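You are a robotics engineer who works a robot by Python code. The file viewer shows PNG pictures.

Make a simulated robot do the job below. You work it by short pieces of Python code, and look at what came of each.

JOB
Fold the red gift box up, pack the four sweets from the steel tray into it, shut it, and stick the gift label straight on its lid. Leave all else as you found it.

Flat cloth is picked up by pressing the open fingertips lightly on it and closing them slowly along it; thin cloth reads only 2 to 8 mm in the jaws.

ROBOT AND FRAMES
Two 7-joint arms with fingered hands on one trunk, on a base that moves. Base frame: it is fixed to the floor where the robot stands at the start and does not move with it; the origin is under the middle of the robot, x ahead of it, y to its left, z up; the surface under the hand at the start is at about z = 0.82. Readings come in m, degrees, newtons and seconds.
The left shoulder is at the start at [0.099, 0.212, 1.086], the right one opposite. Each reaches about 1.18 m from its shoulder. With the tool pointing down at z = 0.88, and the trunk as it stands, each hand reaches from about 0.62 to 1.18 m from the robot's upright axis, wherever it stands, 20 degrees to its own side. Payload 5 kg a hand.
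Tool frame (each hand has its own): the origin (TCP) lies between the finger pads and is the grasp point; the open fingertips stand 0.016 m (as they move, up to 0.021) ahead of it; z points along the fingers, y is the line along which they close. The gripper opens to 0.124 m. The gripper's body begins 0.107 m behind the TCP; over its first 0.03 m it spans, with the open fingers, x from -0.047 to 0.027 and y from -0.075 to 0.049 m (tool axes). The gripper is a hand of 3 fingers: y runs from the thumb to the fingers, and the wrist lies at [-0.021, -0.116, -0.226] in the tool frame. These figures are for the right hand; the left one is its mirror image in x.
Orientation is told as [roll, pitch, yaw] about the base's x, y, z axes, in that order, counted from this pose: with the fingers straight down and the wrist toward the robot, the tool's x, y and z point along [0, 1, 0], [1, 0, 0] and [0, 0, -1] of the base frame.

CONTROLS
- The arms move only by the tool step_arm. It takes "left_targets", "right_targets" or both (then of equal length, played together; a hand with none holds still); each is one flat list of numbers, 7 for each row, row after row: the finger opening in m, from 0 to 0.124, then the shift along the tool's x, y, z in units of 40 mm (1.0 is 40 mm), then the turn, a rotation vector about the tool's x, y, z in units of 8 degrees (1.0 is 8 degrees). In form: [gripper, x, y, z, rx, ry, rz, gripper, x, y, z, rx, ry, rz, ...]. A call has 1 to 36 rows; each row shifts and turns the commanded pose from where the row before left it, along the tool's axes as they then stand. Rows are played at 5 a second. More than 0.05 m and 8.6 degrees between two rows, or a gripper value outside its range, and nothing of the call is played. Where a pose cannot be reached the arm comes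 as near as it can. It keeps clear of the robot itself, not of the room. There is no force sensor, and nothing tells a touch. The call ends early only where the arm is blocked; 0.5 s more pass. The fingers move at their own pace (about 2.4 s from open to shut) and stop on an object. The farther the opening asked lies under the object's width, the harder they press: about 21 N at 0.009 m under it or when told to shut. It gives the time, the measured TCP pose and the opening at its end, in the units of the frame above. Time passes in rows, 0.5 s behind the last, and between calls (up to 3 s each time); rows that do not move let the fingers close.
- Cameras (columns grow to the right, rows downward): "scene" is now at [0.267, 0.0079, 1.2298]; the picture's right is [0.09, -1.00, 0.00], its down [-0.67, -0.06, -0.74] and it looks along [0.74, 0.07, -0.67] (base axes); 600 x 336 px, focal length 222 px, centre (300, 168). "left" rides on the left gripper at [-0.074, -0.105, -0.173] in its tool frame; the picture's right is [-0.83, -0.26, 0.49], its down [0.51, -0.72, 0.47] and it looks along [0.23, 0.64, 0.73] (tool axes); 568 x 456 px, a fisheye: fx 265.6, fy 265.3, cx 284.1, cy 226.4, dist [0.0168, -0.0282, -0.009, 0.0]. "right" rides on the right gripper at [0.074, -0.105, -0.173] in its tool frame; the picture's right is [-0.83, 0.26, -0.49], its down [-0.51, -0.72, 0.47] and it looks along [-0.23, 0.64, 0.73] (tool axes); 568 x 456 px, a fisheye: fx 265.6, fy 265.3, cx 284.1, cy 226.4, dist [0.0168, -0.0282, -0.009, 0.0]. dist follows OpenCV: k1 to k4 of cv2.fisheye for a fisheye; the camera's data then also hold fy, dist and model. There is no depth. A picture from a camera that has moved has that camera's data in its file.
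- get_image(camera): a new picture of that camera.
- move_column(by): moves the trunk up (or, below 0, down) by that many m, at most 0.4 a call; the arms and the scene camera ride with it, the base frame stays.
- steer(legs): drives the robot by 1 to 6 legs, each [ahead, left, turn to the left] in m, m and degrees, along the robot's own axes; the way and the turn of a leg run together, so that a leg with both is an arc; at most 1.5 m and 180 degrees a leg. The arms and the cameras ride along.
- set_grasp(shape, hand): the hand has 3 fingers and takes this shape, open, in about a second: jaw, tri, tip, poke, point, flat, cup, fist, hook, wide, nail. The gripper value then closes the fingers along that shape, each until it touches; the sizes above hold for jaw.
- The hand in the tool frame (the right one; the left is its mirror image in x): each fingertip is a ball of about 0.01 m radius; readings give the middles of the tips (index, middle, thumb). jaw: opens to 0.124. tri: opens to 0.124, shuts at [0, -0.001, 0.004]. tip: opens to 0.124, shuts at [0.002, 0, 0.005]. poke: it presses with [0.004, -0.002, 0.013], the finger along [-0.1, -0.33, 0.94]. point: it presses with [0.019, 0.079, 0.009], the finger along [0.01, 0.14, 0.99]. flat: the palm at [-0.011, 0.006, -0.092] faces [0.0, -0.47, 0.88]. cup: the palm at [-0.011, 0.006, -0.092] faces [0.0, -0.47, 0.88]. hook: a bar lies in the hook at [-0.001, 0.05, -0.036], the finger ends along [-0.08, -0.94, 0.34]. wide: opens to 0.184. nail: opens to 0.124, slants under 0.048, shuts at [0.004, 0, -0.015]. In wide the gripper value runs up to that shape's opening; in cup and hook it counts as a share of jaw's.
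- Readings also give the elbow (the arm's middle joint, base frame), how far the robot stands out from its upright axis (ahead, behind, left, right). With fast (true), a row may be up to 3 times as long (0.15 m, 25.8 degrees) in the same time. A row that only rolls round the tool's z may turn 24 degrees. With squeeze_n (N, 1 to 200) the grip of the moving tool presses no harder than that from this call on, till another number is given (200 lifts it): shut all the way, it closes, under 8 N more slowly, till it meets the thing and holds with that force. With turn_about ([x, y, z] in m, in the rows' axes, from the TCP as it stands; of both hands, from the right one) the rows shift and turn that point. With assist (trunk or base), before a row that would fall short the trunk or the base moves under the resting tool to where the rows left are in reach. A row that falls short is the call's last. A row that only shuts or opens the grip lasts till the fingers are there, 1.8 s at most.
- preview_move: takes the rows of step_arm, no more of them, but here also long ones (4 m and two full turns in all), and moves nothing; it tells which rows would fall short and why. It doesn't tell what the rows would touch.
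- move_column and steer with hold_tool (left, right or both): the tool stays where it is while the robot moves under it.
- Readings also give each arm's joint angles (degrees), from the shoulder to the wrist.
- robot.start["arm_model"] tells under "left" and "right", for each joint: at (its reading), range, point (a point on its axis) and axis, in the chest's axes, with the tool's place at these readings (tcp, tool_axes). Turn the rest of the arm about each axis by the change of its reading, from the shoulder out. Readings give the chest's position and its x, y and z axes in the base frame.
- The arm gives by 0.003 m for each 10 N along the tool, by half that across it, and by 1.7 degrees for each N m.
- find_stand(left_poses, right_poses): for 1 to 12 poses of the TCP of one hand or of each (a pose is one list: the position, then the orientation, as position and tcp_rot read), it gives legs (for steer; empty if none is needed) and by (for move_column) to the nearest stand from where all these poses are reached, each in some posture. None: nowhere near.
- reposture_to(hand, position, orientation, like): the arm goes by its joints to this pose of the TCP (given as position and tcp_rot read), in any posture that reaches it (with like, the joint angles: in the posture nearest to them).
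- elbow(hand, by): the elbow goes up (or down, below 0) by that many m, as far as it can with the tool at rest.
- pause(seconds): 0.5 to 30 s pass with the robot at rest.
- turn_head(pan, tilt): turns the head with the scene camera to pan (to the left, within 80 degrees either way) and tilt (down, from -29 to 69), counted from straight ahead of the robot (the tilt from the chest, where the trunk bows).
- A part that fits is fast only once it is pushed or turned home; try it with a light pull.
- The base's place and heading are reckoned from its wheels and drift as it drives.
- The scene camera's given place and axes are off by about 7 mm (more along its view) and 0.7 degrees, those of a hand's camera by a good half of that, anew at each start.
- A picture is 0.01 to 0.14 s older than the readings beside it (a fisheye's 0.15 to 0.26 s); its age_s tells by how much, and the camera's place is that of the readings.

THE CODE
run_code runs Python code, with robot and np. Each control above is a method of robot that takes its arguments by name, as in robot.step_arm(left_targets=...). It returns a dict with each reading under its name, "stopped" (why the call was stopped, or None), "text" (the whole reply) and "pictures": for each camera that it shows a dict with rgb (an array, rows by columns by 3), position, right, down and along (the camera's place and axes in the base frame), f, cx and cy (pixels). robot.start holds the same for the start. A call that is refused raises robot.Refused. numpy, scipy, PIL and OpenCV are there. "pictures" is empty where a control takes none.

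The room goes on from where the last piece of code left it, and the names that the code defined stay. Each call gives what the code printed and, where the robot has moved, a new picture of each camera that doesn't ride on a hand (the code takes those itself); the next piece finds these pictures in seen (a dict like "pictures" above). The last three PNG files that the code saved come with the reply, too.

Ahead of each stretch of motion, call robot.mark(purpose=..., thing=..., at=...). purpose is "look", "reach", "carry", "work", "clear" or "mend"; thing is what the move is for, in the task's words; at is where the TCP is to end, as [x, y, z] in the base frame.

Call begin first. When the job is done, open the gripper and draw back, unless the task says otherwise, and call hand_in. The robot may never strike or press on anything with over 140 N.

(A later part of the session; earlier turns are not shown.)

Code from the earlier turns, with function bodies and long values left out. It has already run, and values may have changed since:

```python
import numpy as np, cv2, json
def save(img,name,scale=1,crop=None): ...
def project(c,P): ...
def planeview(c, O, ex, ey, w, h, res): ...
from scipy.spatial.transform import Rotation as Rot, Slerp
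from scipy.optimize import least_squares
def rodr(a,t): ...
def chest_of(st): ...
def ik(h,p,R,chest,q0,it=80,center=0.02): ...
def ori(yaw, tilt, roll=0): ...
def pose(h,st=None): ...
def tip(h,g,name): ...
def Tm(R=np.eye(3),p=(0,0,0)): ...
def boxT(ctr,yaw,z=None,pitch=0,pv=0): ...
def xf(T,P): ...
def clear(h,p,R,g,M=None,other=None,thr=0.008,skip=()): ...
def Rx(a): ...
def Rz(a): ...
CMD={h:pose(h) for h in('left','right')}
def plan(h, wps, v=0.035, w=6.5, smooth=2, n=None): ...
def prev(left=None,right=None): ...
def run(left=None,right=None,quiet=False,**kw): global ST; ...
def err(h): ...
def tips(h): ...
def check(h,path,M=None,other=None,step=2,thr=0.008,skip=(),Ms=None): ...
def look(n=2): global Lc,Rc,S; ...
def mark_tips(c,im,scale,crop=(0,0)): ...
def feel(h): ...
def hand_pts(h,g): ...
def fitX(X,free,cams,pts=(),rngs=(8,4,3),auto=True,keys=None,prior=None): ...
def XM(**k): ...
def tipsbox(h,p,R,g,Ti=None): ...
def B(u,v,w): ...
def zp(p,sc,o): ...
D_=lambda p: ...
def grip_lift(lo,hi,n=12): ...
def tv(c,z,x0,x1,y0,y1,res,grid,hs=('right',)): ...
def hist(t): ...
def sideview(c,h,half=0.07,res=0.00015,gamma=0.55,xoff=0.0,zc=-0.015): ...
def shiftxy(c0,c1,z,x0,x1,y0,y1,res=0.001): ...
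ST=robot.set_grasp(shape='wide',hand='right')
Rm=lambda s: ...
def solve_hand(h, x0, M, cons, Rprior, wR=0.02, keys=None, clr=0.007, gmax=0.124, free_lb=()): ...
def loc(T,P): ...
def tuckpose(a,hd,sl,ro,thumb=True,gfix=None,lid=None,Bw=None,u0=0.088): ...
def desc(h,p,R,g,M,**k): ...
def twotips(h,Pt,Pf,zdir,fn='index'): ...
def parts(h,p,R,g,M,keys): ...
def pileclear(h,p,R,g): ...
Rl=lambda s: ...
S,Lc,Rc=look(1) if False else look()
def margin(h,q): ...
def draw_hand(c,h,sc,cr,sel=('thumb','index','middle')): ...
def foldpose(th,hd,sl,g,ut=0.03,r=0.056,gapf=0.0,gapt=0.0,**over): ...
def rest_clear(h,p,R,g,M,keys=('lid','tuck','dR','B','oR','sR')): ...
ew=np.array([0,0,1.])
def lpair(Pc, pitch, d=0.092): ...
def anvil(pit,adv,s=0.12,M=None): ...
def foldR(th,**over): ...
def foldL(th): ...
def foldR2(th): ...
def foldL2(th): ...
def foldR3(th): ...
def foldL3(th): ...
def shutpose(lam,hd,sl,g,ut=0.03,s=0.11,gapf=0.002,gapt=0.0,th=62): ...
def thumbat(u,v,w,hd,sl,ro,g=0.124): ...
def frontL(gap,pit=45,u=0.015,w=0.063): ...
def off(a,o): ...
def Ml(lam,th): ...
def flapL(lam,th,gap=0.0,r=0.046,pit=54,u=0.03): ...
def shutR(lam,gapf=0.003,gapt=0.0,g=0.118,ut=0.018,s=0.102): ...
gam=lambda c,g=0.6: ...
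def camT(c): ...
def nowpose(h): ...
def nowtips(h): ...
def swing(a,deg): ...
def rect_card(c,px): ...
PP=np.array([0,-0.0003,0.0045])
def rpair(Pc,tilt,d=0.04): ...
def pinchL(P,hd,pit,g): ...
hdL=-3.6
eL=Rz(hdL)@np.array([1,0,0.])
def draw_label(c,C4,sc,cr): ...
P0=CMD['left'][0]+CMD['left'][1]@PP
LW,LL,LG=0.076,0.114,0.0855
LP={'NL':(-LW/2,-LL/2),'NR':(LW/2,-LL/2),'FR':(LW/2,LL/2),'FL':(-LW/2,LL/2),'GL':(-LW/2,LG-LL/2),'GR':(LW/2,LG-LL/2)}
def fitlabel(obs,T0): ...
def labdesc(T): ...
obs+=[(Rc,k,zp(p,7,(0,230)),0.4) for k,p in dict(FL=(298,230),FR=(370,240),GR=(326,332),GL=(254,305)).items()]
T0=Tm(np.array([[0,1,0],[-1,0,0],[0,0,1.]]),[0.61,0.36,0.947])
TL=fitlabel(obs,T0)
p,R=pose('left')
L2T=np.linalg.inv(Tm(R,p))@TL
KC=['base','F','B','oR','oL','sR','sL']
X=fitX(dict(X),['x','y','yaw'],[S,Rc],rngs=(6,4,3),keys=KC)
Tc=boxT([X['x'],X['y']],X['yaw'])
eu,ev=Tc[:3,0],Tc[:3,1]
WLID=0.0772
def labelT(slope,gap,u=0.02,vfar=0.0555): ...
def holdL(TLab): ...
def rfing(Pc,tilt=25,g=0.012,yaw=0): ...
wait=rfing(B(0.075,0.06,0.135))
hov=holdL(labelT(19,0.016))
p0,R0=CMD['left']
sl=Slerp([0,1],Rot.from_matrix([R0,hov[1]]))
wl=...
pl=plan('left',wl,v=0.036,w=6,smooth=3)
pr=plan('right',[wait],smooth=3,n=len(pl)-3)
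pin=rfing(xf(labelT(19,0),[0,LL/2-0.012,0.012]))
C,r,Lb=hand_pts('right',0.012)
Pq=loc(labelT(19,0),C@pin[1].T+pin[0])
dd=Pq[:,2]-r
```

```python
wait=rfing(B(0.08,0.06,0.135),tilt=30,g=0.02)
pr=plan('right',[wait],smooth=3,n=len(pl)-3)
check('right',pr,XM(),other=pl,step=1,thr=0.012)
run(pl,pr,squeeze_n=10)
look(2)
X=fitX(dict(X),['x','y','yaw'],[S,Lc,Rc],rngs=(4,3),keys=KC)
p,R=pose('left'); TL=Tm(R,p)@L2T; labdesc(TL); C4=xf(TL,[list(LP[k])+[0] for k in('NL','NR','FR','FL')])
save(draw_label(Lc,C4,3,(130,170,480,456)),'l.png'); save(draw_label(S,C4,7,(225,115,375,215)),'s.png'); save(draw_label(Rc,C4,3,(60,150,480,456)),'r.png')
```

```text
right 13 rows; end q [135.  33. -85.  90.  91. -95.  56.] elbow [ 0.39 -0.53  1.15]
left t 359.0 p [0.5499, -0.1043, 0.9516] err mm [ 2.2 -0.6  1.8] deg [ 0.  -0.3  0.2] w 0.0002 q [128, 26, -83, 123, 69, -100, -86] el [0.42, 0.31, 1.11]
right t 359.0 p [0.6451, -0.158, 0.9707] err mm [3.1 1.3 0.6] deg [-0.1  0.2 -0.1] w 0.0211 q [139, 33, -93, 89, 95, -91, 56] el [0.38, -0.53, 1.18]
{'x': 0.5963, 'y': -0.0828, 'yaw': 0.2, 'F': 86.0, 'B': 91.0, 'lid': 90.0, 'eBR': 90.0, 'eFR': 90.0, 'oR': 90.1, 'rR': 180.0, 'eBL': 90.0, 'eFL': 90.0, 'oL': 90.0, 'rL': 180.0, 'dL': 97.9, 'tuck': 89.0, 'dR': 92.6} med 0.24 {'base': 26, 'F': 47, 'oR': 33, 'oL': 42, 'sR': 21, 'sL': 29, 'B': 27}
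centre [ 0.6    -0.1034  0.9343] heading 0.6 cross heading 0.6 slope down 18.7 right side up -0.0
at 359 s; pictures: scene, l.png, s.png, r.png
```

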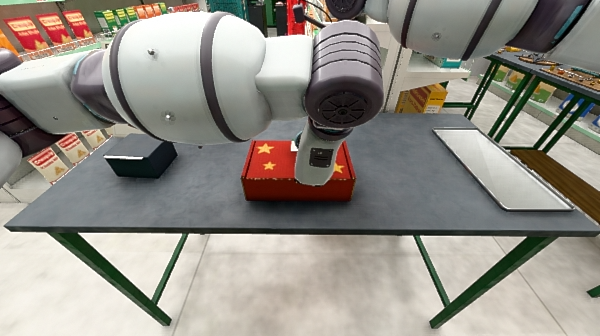

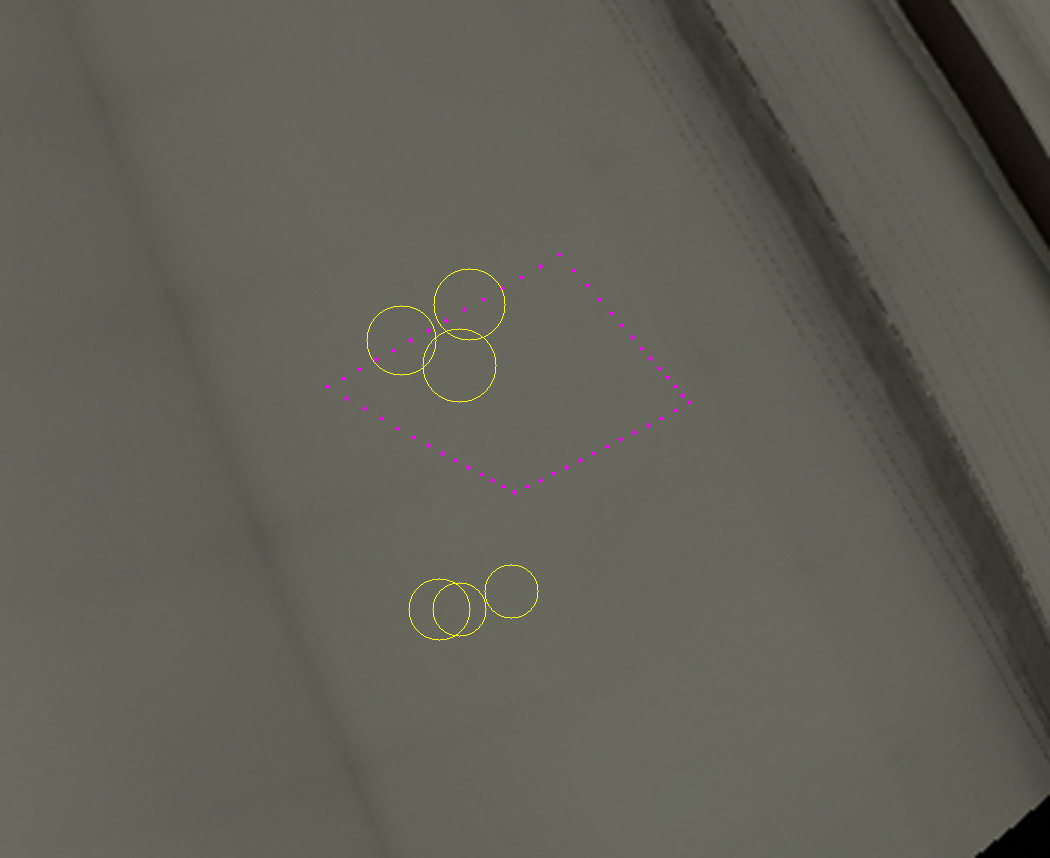

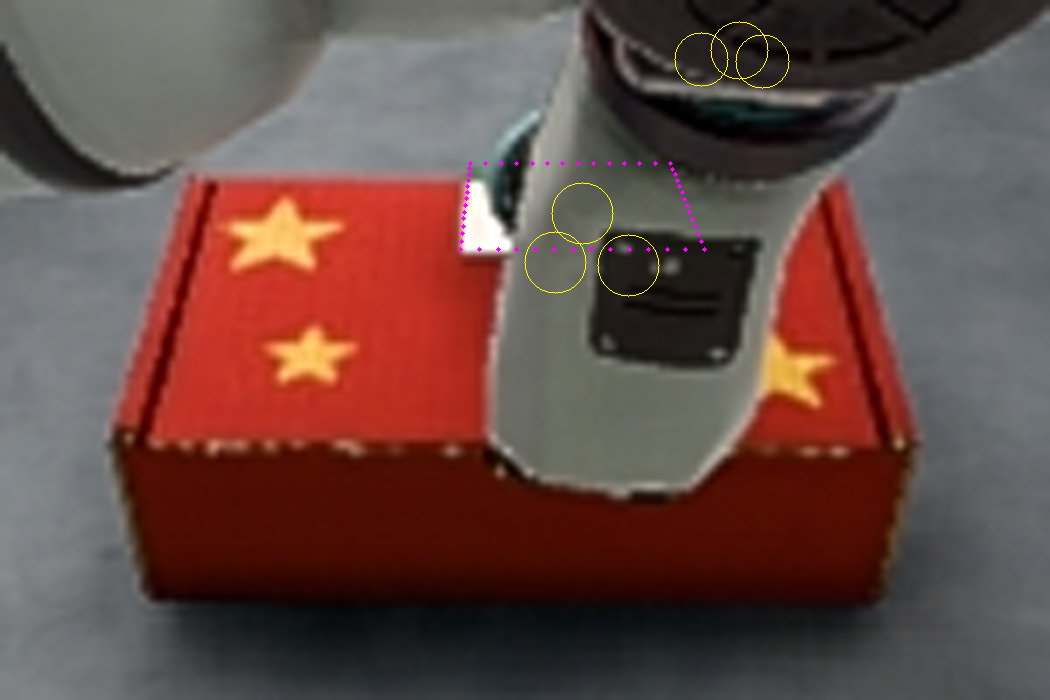

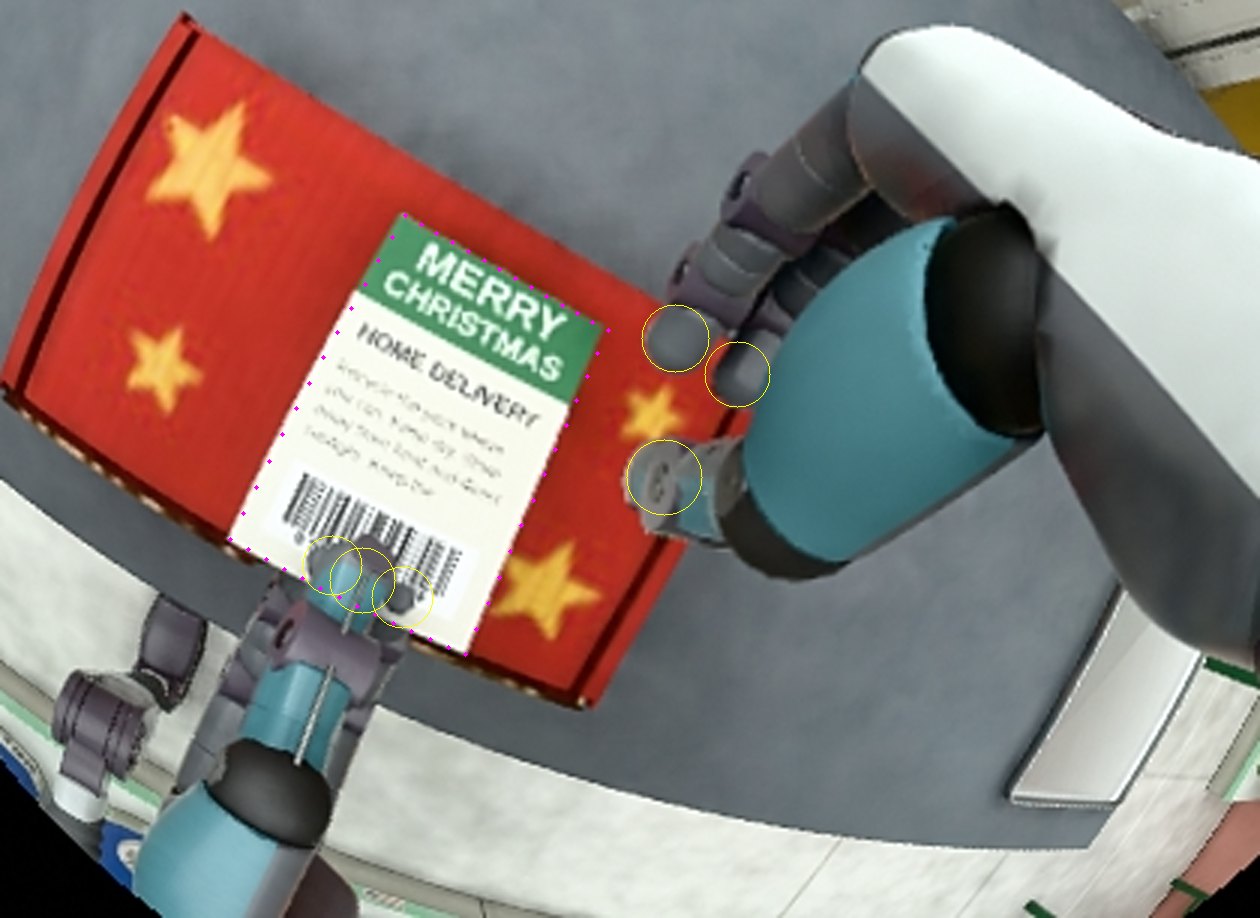

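```python
obs=[(Rc,k,zp(p,3,(60,150)),1.0) for k,p in dict(FL=(403,211),FR=(603,324),NR=(467,654),NL=(229,537),GL=(353,291),GR=(569,404)).items()]
obs+=[(S,'NL',zp((461,252),7,(225,115)),1.0)]
TL2=fitlabel(obs,TL); labdesc(TL2)
Xr=fitX(dict(X),['x','y','yaw'],[Rc],rngs=(4,3),keys=KC); Xs=fitX(dict(X),['x','y','yaw'],[S],rngs=(4,3),keys=KC)
Tc=boxT([X['x'],X['y']],X['yaw']); Ti=np.linalg.inv(Tc); eu,ev=Tc[:3,0],Tc[:3,1]
print(loc(Tc,xf(TL2,[list(LP[k])+[0] for k in('NL','NR','FR','FL')])).round(4))
def lidview(c,w=0.0772,res=0.0003):
    im=planeview(c,B(-0.15,0.10,w),eu,-ev,0.30,0.20,res).copy()
    def px(u,v): return (int(round((u+0.15)/res)),int(round((0.10-v)/res)))
    for u0,u1,v0,v1,col in((-0.1297,0.1297,-0.078,0.078,(0,255,255)),(0.02-LW/2,0.02+LW/2,-LL/2,LL/2,(255,0,255))):
        for t in np.linspace(0,1,30):
            for q in(px(u0+(u1-u0)*t,v0),px(u0+(u1-u0)*t,v1),px(u0,v0+(v1-v0)*t),px(u1,v0+(v1-v0)*t)): cv2.circle(im,q,1,col,-1)
    return im
save(lidview(Rc),'a.png')
```

```text
res [-1.2  0.8  0.3  0.5 -0.7 -0.6 -0.1  0.8  1.1 -0.8  0.6 -0.5 -0.4 -0.1]
centre [ 0.6    -0.1022  0.9342] heading 1.3 cross heading 1.5 slope down 18.7 right side up 0.5
{'x': 0.5974, 'y': -0.0824, 'yaw': 0.8, 'F': 86.0, 'B': 91.0, 'lid': 90.0, 'eBR': 90.0, 'eFR': 90.0, 'oR': 90.1, 'rR': 180.0, 'eBL': 90.0, 'eFL': 90.0, 'oL': 90.0, 'rL': 180.0, 'dL': 97.9, 'tuck': 89.0, 'dR': 92.6} med 0.16 {'F': 6, 'B': 27, 'oR': 9, 'oL': 22, 'sR': 8, 'sL': 20}
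{'x': 0.5958, 'y': -0.083, 'yaw': 0.1, 'F': 86.0, 'B': 91.0, 'lid': 90.0, 'eBR': 90.0, 'eFR': 90.0, 'oR': 90.1, 'rR': 180.0, 'eBL': 90.0, 'eFL': 90.0, 'oL': 90.0, 'rL': 180.0, 'dL': 97.9, 'tuck': 89.0, 'dR': 92.6} med 0.22 {'base': 26, 'F': 43, 'oR': 23, 'oL': 19, 'sR': 12, 'sL': 9}
[[-0.0174 -0.0511  0.1312]
 [ 0.0585 -0.0494  0.1318]
 [ 0.0563  0.0586  0.0952]
 [-0.0196  0.0568  0.0946]]
at 359 s; pictures: a.png
```

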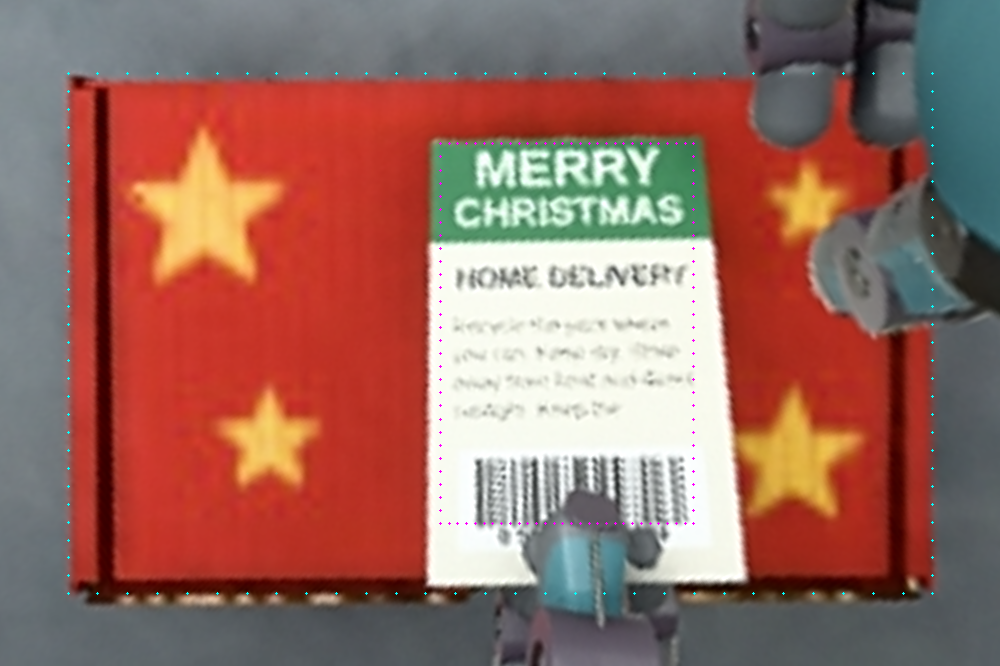

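```python
p0,R0=CMD['left']; cL=TL2[:3,3].copy(); Q=Rz(-0.6)@rodr(TL2[:3,1],np.radians(0.3))
dP=eu*0.0003+ev*0.0-ew*0.018
aL=(cL+Q@(p0-cL)+dP,Q@R0,0.0)
TLa=Tm(Q@TL2[:3,:3],cL+dP); labdesc(TLa); print(loc(Tc,xf(TLa,[list(LP[k])+[0] for k in('NL','NR','FR','FL')])).round(4))
pl=[(p0+(aL[0]-p0)*f,aL[1],0.0) for f in(0.35,0.68,0.9,1.0)]
oR=-err('right')[0]/1000*0.7
def pinR(h,r=0.012,T=None): return off(rfing(xf(TLa if T is None else T,[0,LL/2-r,h]),tilt=30,g=0.02),oR)
pr=plan('right',[pinR(0.032),pinR(0.02)],v=0.016,smooth=1)+[pinR(0.015),pinR(0.0115)]
print(len(pr)); check('right',pr,XM(),other=pl,step=1,thr=0.004)
robot.mark(purpose='carry',thing='gift label onto the lid',at=aL[0].tolist())
run(pl,pr,squeeze_n=10)
look(2)
p,R=pose('left'); TL=Tm(R,p)@L2T; labdesc(TL); C4=xf(TLa,[list(LP[k])+[0] for k in('NL','NR','FR','FL')])
save(draw_label(S,C4,7,(225,115,375,215)),'s.png'); save(draw_label(Rc,C4,3,(60,150,480,456)),'r.png')
print((loc(TLa,tips('right'))*1000).round(1),np.array(ST['right_fingertips'])*1000)
```

```text
centre [ 0.6    -0.1025  0.9162] heading 0.7 cross heading 0.8 slope down 18.7 right side up 0.2
[[-0.0177 -0.0507  0.1133]
 [ 0.0583 -0.0499  0.1136]
 [ 0.0572  0.0581  0.0771]
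 [-0.0188  0.0573  0.0768]]
7
  right 6 ['otherhand/thumb1:35']
right 7 rows; end q [133.  29. -89.  91.  90. -91.  62.] elbow [ 0.41 -0.49  1.14]
left t 360.7 p [0.5493, -0.1024, 0.9334] err mm [1.6 1.1 1.6] deg [-0.3 -0.1  0. ] w 0.0002 q [128, 27, -85, 124, 67, -98, -86] el [0.42, 0.31, 1.1]
right t 360.7 p [0.633, -0.0982, 0.927] err mm [3.2 1.2 0.6] deg [-0.1  0.3  0.3] w 0.0211 q [136, 28, -93, 90, 93, -88, 61] el [0.41, -0.49, 1.16]
centre [ 0.5993 -0.1023  0.9159] heading -0.3 cross heading -0.3 slope down 18.9 right side up -0.0
[[-11.8  46.8  12.3]
 [ 10.6  46.5  11.6]
 [ -3.7   6.4  22.5]] [[  8.   20.3   4.6]
 [-14.4  20.2   5.2]
 [ -0.3 -21.3   2.7]]
at 361 s; pictures: scene, s.png, r.png
```

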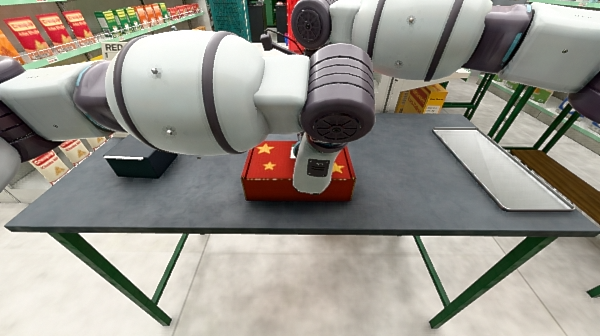

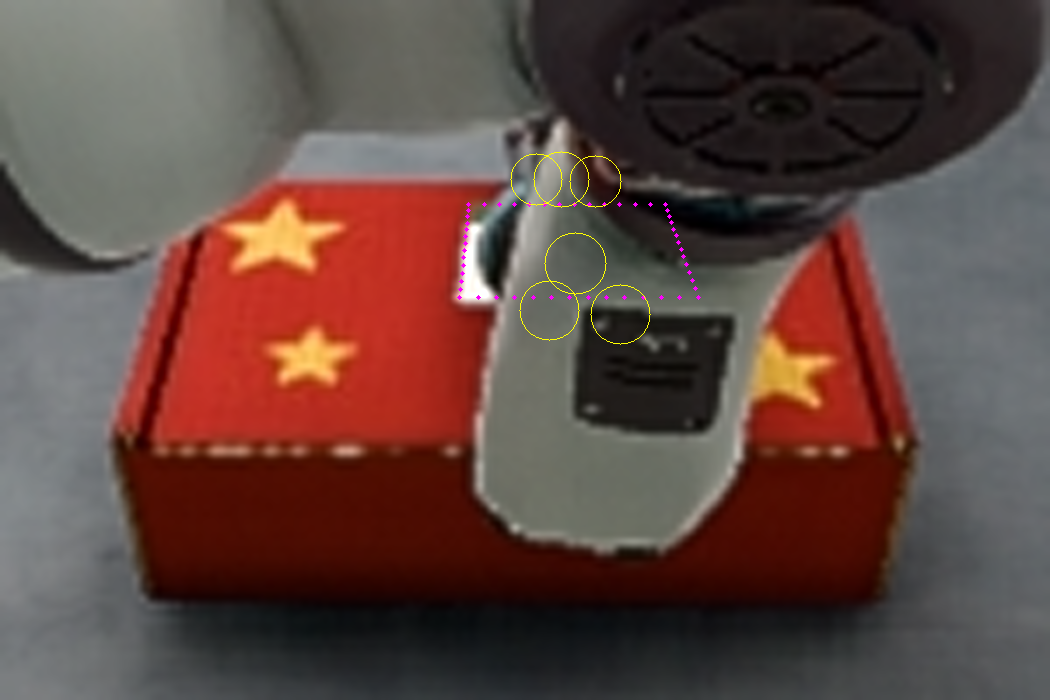

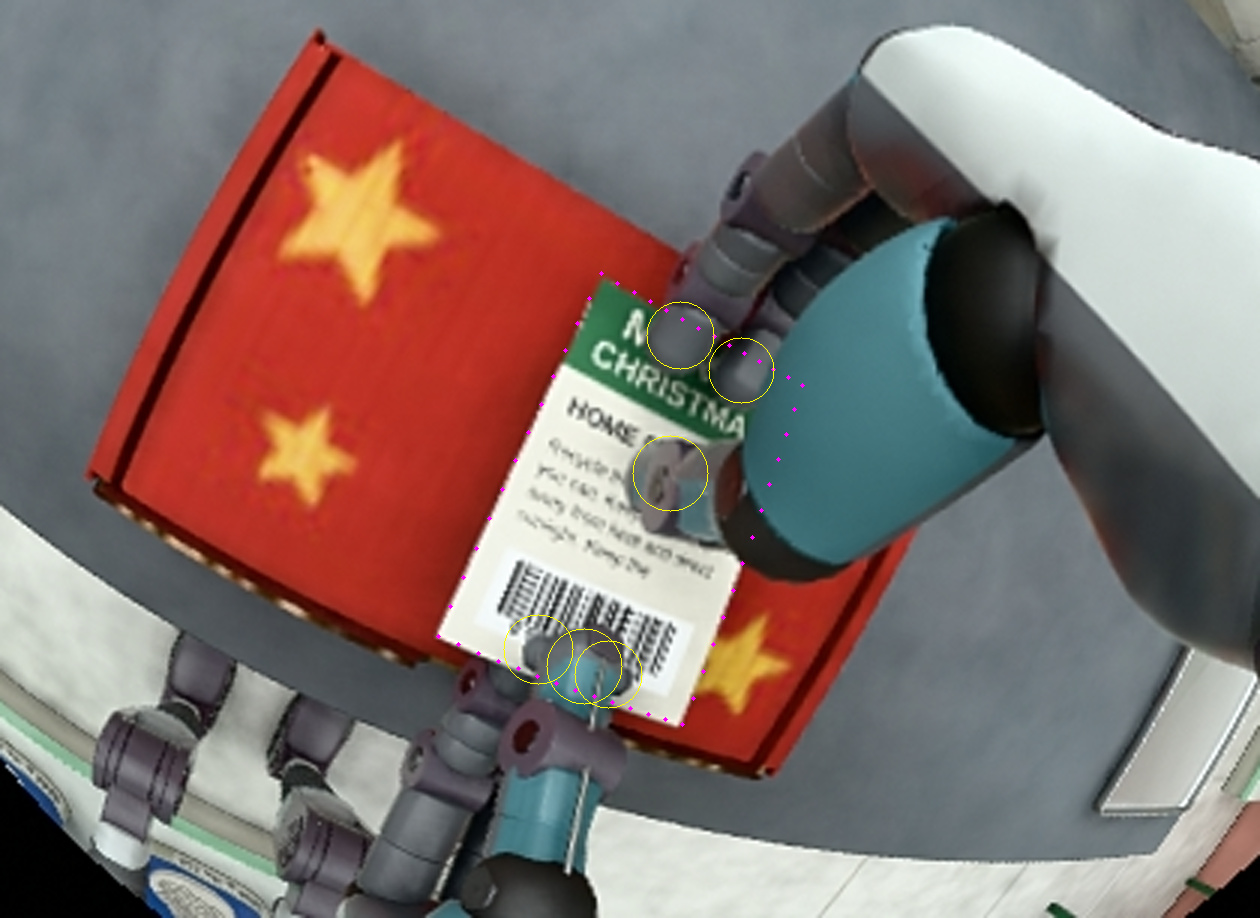

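```python
robot.mark(purpose='work',thing='gift label, pressed onto the lid',at=(CMD['right'][0]+[0,0,-0.006]).tolist())
e0=err('right')[0].copy(); a=(CMD['right'][0]+[0,0,-0.0035],CMD['right'][1],0.02)
run(right=[a],quiet=True,squeeze_n=10); feel('right'); print('left',err('left')[0].round(1))
print((loc(Tc,tips('right'))*1000).round(1))
look(1); save(draw_label(Rc,C4,3,(60,150,480,456)),'r.png')
```

```text
cmd z 0.9229 err [2.9 1.  3.1] [-0.   0.1  0.1] tips [0.9131 0.9114 0.9343] [[7.8, 18.1, 4.4], [-14.4, 20.2, 5.2], [-0.3, -21.3, 2.7]]
left [1.2 0.4 1.8]
[[  7.9  49.8  92.1]
 [ 30.1  51.3  90.4]
 [ 16.   16.6 113.3]]
at 361 s; pictures: scene, r.png
```

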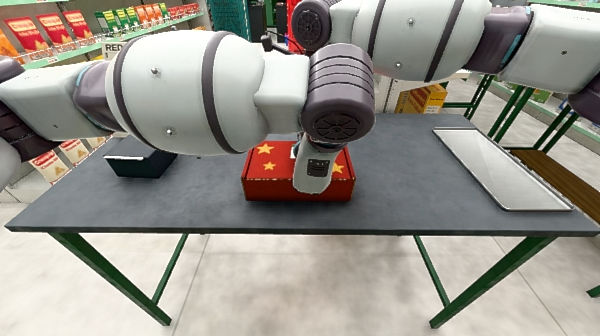

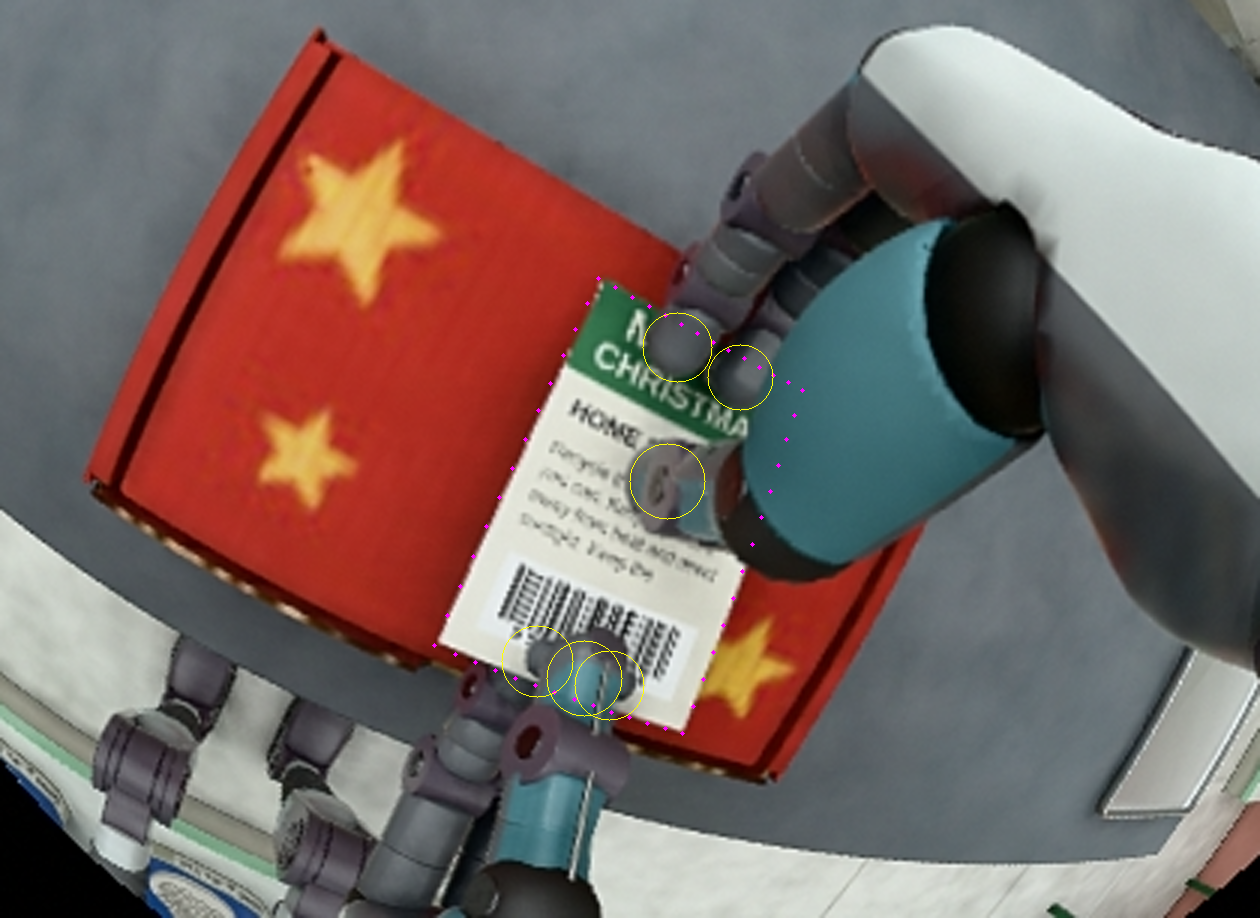

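```python
p0,R0=CMD['left']
pl=[(p0+ew*0.0015,R0,0.012),(p0+ew*0.0015,R0,0.012)]+[(p0+ew*dz-ev*d,R0,0.012) for d,dz in((0.006,0.0012),(0.015,0.0005),(0.026,0),(0.039,0),(0.052,0.002))]
q0,Q0=CMD['right']
pr=[(q0-ew*d,Q0,0.02) for d in(0,0,0.0003,0.001,0.002,0.003,0.003)]
check('left',pl,XM(),other=pr,step=1,thr=0.006)
robot.mark(purpose='clear',thing='gift label',at=pl[-1][0].tolist())
run(pl,pr,squeeze_n=10); feel('right')
look(2)
save(lidview(Rc),'a.png'); save(S['rgb'],'s.png',7,(225,115,375,215)); save(Rc['rgb'],'r.png',3,(60,150,480,456))
print((loc(Tc,tips('right'))*1000).round(1))
```

```text
left 0 ['F/middle3:1', 'lid/middle2:4', 'tuck/middle2:5', 'otherhand/thumbtip:32']
  left 1 ['F/middle3:1', 'lid/middle2:4', 'tuck/middle2:5', 'otherhand/thumbtip:32']
  left 2 ['F/middle3:2', 'lid/middle2:4', 'tuck/middle2:4']
  left 3 ['F/middle2:1']
  left 4 ['F/middle1:4']
left 7 rows; end q [137.  26. -93. 130.  73. -93. -77.] elbow [0.41 0.31 1.17]
left t 363.1 p [0.4955, -0.1011, 0.9331] err mm [-0.2  2.5 -0.7] deg [-0.2 -0.2  0. ] w 0.013 q [130, 26, -88, 130, 70, -99, -79] el [0.42, 0.31, 1.13]
right t 363.1 p [0.6322, -0.0993, 0.9222] err mm [2.4 0.1 2.3] deg [ 0.3 -0.2  0.1] w 0.0205 q [136, 28, -93, 90, 92, -88, 62] el [0.4, -0.5, 1.16]
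  cmd z 0.9199 err [2.4 0.1 2.3] [ 0.3 -0.2  0.1] tips [0.9086 0.9076 0.9304] [[9.2, 19.2, 4.7], [-14.4, 20.2, 5.2], [-0.3, -21.3, 2.7]]
[[  7.3  50.2  87.6]
 [ 30.9  50.9  86.6]
 [ 17.   16.1 109.4]]
at 363 s; pictures: scene, a.png, s.png, r.png
```

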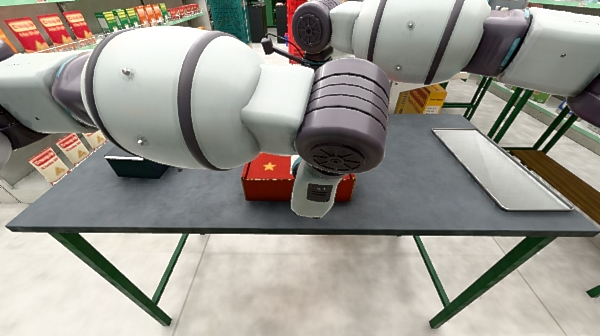

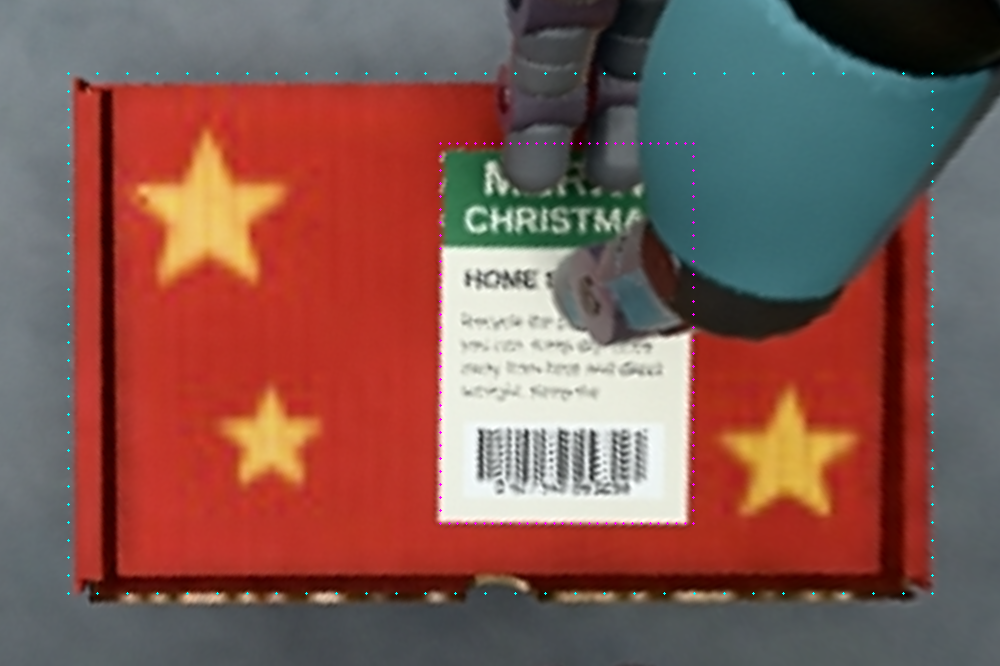

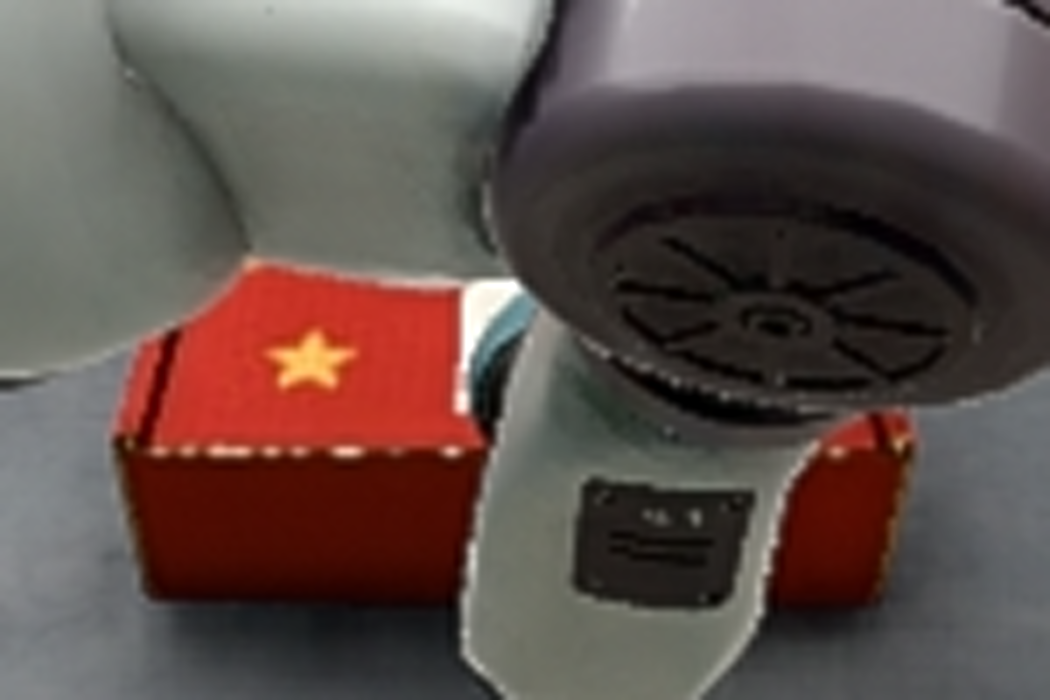

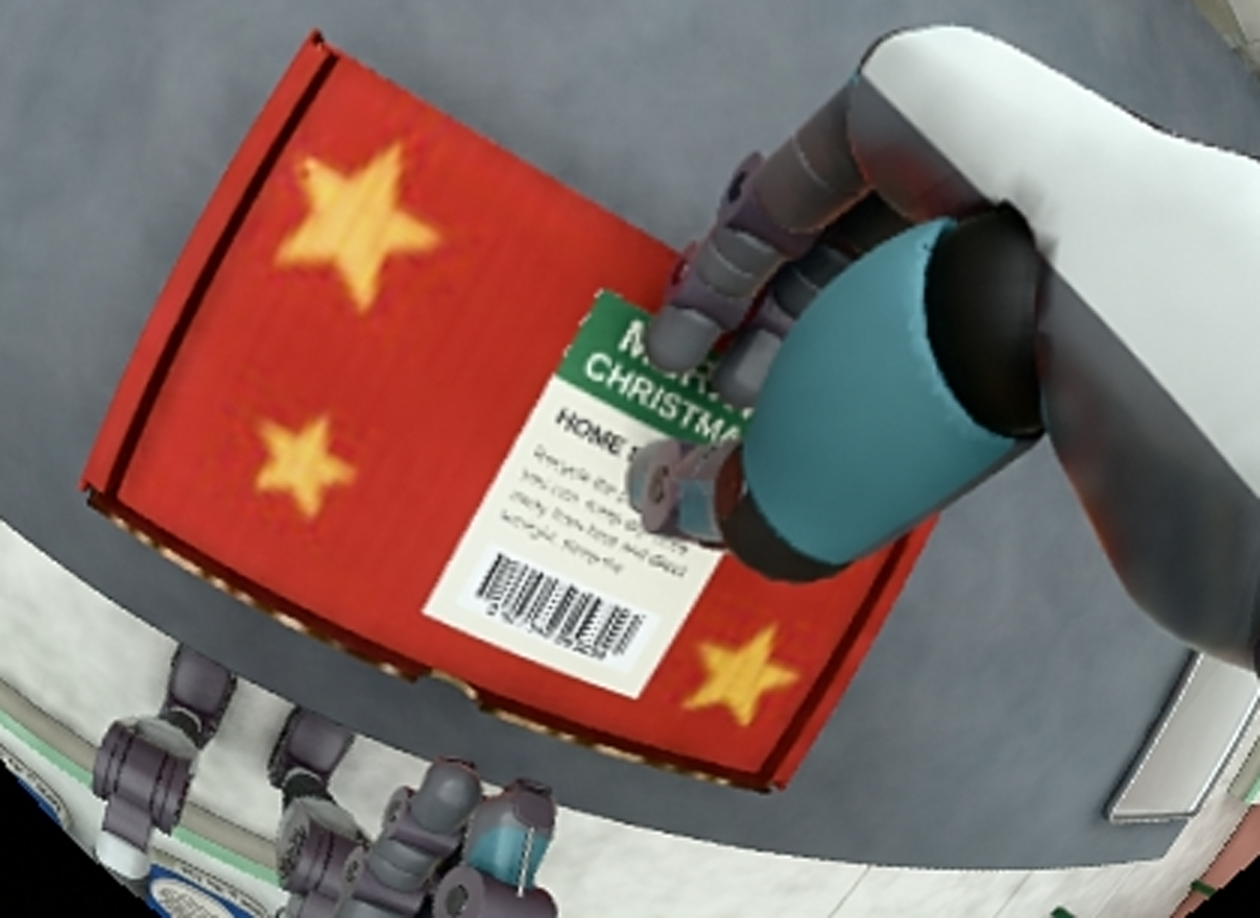

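```python
q0,Q0=CMD['right']; V0=0.0505
def rub(du,v,extra=0.001): return (q0+eu*du+ev*(v-V0)-ew*((V0-v)*np.tan(np.radians(2.7))+extra),Q0,0.02)
pr=[rub(0,v,e) for v,e in((0.047,0.001),(0.035,0.001),(0.018,0.001),(0.0,0.001),(-0.018,0.001),(-0.034,0.001),(-0.042,0.001))]
p0,R0=CMD['left']
Rr=Rz(-22)@R0
pl=plan('left',[(p0+[-0.008,0.035,0.035],Rz(-5)@R0,0.03),(np.array([0.505,0.13,1.02]),Rr,0.07)],v=0.04,smooth=2)
check('left',pl,XM(),other=pr,step=1,thr=0.015); prev(pl,pr)
robot.mark(purpose='work',thing='gift label, rubbed down',at=pr[-1][0].tolist())
run(pl,pr,squeeze_n=200); feel('right')
look(2)
save(lidview(Rc),'a.png'); save(lidview(S),'s.png')
print((loc(Tc,tips('right'))*1000).round(1))
```

```text
left 8 rows; end q [ 131.   68.  -74.  137.   85.  -86. -133.] elbow [0.18 0.56 1.12]
['every row is in reach', 'left fingertips at the last pose, as now bent (base frame): [[0.506, 0.14, 1.003], [0.497, 0.118, 1.004], [0.514, 0.127, 1.034]]', 'right fingertips at the last pose, as now bent (base frame): [[0.554, -0.09, 0.902], [0.555, -0.114, 0.901], [0.52, -0.099, 0.923]]']
left t 365.3 p [0.5048, 0.1281, 1.0217] err mm [-0.2 -1.9  1.7] deg [-0.3 -0.   0.1] w 0.067 q [131, 68, -75, 137, 85, -85, -132] el [0.18, 0.56, 1.12]
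right t 365.3 p [0.5417, -0.0978, 0.918] err mm [4.4 1.8 3.4] deg [ 0.3 -0.4  0. ] w 0.021 q [136, 34, -93, 106, 92, -88, 72] el [0.38, -0.53, 1.17]
  cmd z 0.9146 err [4.4 1.8 3.4] [ 0.3 -0.4  0. ] tips [0.9045 0.9054 0.9262] [[9.2, 19.2, 4.7], [-15.0, 18.2, 4.0], [-0.3, -21.3, 2.7]]
[[  5.6 -40.2  83.5]
 [ 29.8 -40.8  84.4]
 [ 15.2 -74.5 105.2]]
at 365 s; pictures: scene, a.png, s.png
```

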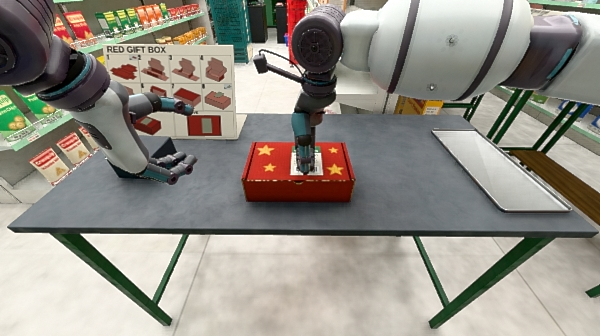

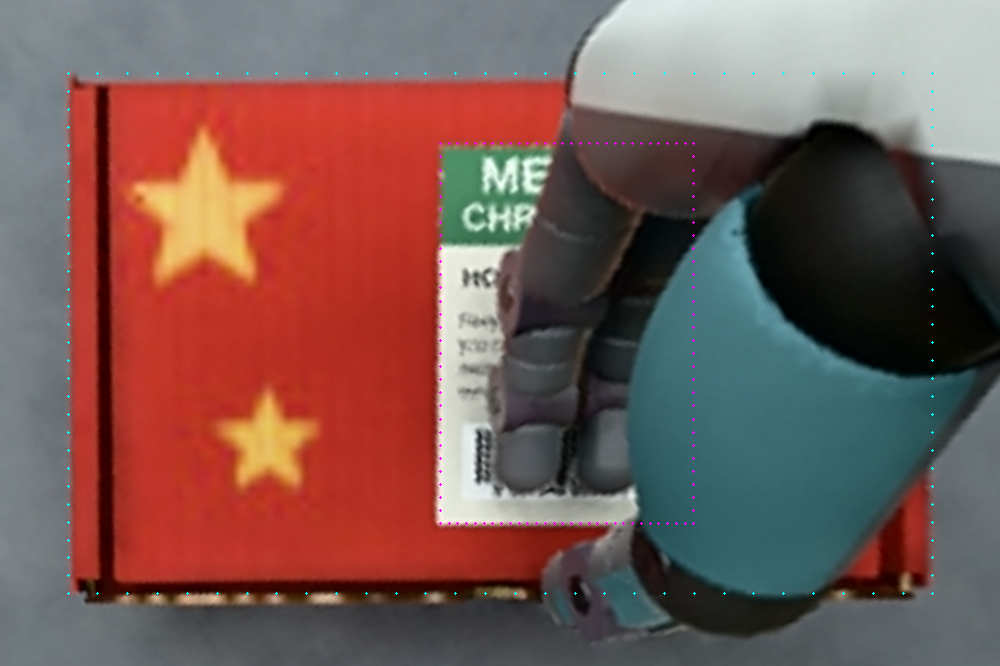

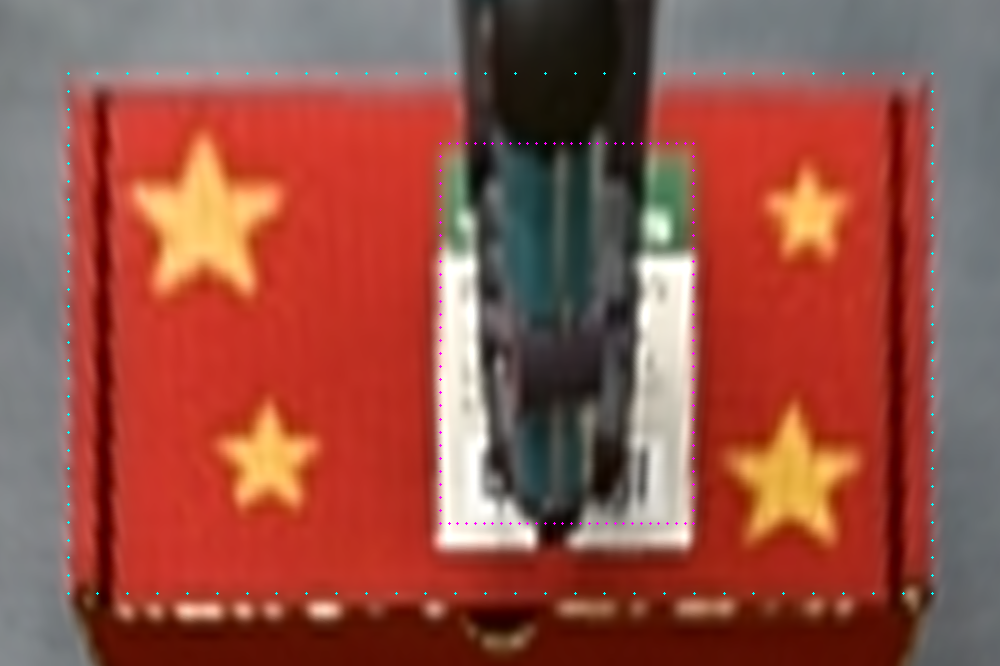

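```python
way=[(-0.010,-0.046),(-0.015,-0.040),(-0.015,-0.02),(-0.015,0.003),(-0.015,0.026),(-0.014,0.043),(-0.006,0.047),(0.010,0.047),(0.018,0.043),(0.019,0.026),(0.019,0.003),(0.019,-0.02),(0.019,-0.039),(0.019,-0.047)]
pr=[rub(du,v) for du,v in way]
run(right=pr,quiet=True); feel('right')
a=pr[-1]
Rend=ori(X['yaw']+25,-5)
pb=plan('right',[(a[0]+[0,-0.004,0.025],a[1],0.02),(a[0]+[0.0,-0.06,0.075],Slerp([0,1],Rot.from_matrix([a[1],Rend]))(0.4).as_matrix(),0.05),(np.array([0.56,-0.30,1.04]),Rend,0.11)],v=0.035,smooth=2)
check('right',pb,XM(),step=1,thr=0.01); prev(right=pb)
robot.mark(purpose='clear',thing='gift box',at=pb[-1][0].tolist())
run(right=pb)
look(3)
Xe=fitX(dict(X),['x','y','yaw'],[S,Lc,Rc],rngs=(4,3),keys=KC)
save(np.vstack([lidview(Rc),lidview(S)]),'a.png'); save(S['rgb'],'s.png',7,(225,115,375,215)); save(Rc['rgb'],'r.png',2)
```

```text
cmd z 0.9143 err [3.1 0.  4.5] [ 0.2 -0.7  0. ] tips [0.9046 0.9045 0.9269] [[7.8, 19.4, 5.4], [-16.4, 20.0, 5.1], [-0.3, -21.3, 2.7]]
  right 0 ['lid/middletip:9']
right 10 rows; end q [130.  60. -70. 116.  86. -83.  32.] elbow [ 0.24 -0.69  1.11]
['every row is in reach', 'right fingertips at the last pose, as now bent (base frame): [[0.577, -0.284, 1.034], [0.587, -0.306, 1.034], [0.543, -0.309, 1.039]]']
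left t 370.9 p [0.5048, 0.1286, 1.0213] err mm [-0.2 -1.4  1.3] deg [-0.3 -0.   0.2] w 0.0673 q [137, 68, -78, 137, 87, -85, -132] el [0.18, 0.56, 1.12]
right t 370.9 p [0.5636, -0.2997, 1.0407] err mm [3.6 0.3 0.7] deg [-0.2  0.1 -0. ] w 0.0808 q [144, 61, -84, 116, 90, -77, 32] el [0.23, -0.7, 1.16]
{'x': 0.5956, 'y': -0.083, 'yaw': 0.2, 'F': 86.0, 'B': 91.0, 'lid': 90.0, 'eBR': 90.0, 'eFR': 90.0, 'oR': 90.1, 'rR': 180.0, 'eBL': 90.0, 'eFL': 90.0, 'oL': 90.0, 'rL': 180.0, 'dL': 97.9, 'tuck': 89.0, 'dR': 92.6} med 0.19 {'base': 109, 'F': 101, 'B': 89, 'oR': 83, 'oL': 78, 'sR': 41, 'sL': 40}
at 371 s; pictures: scene, a.png, s.png, r.png
```

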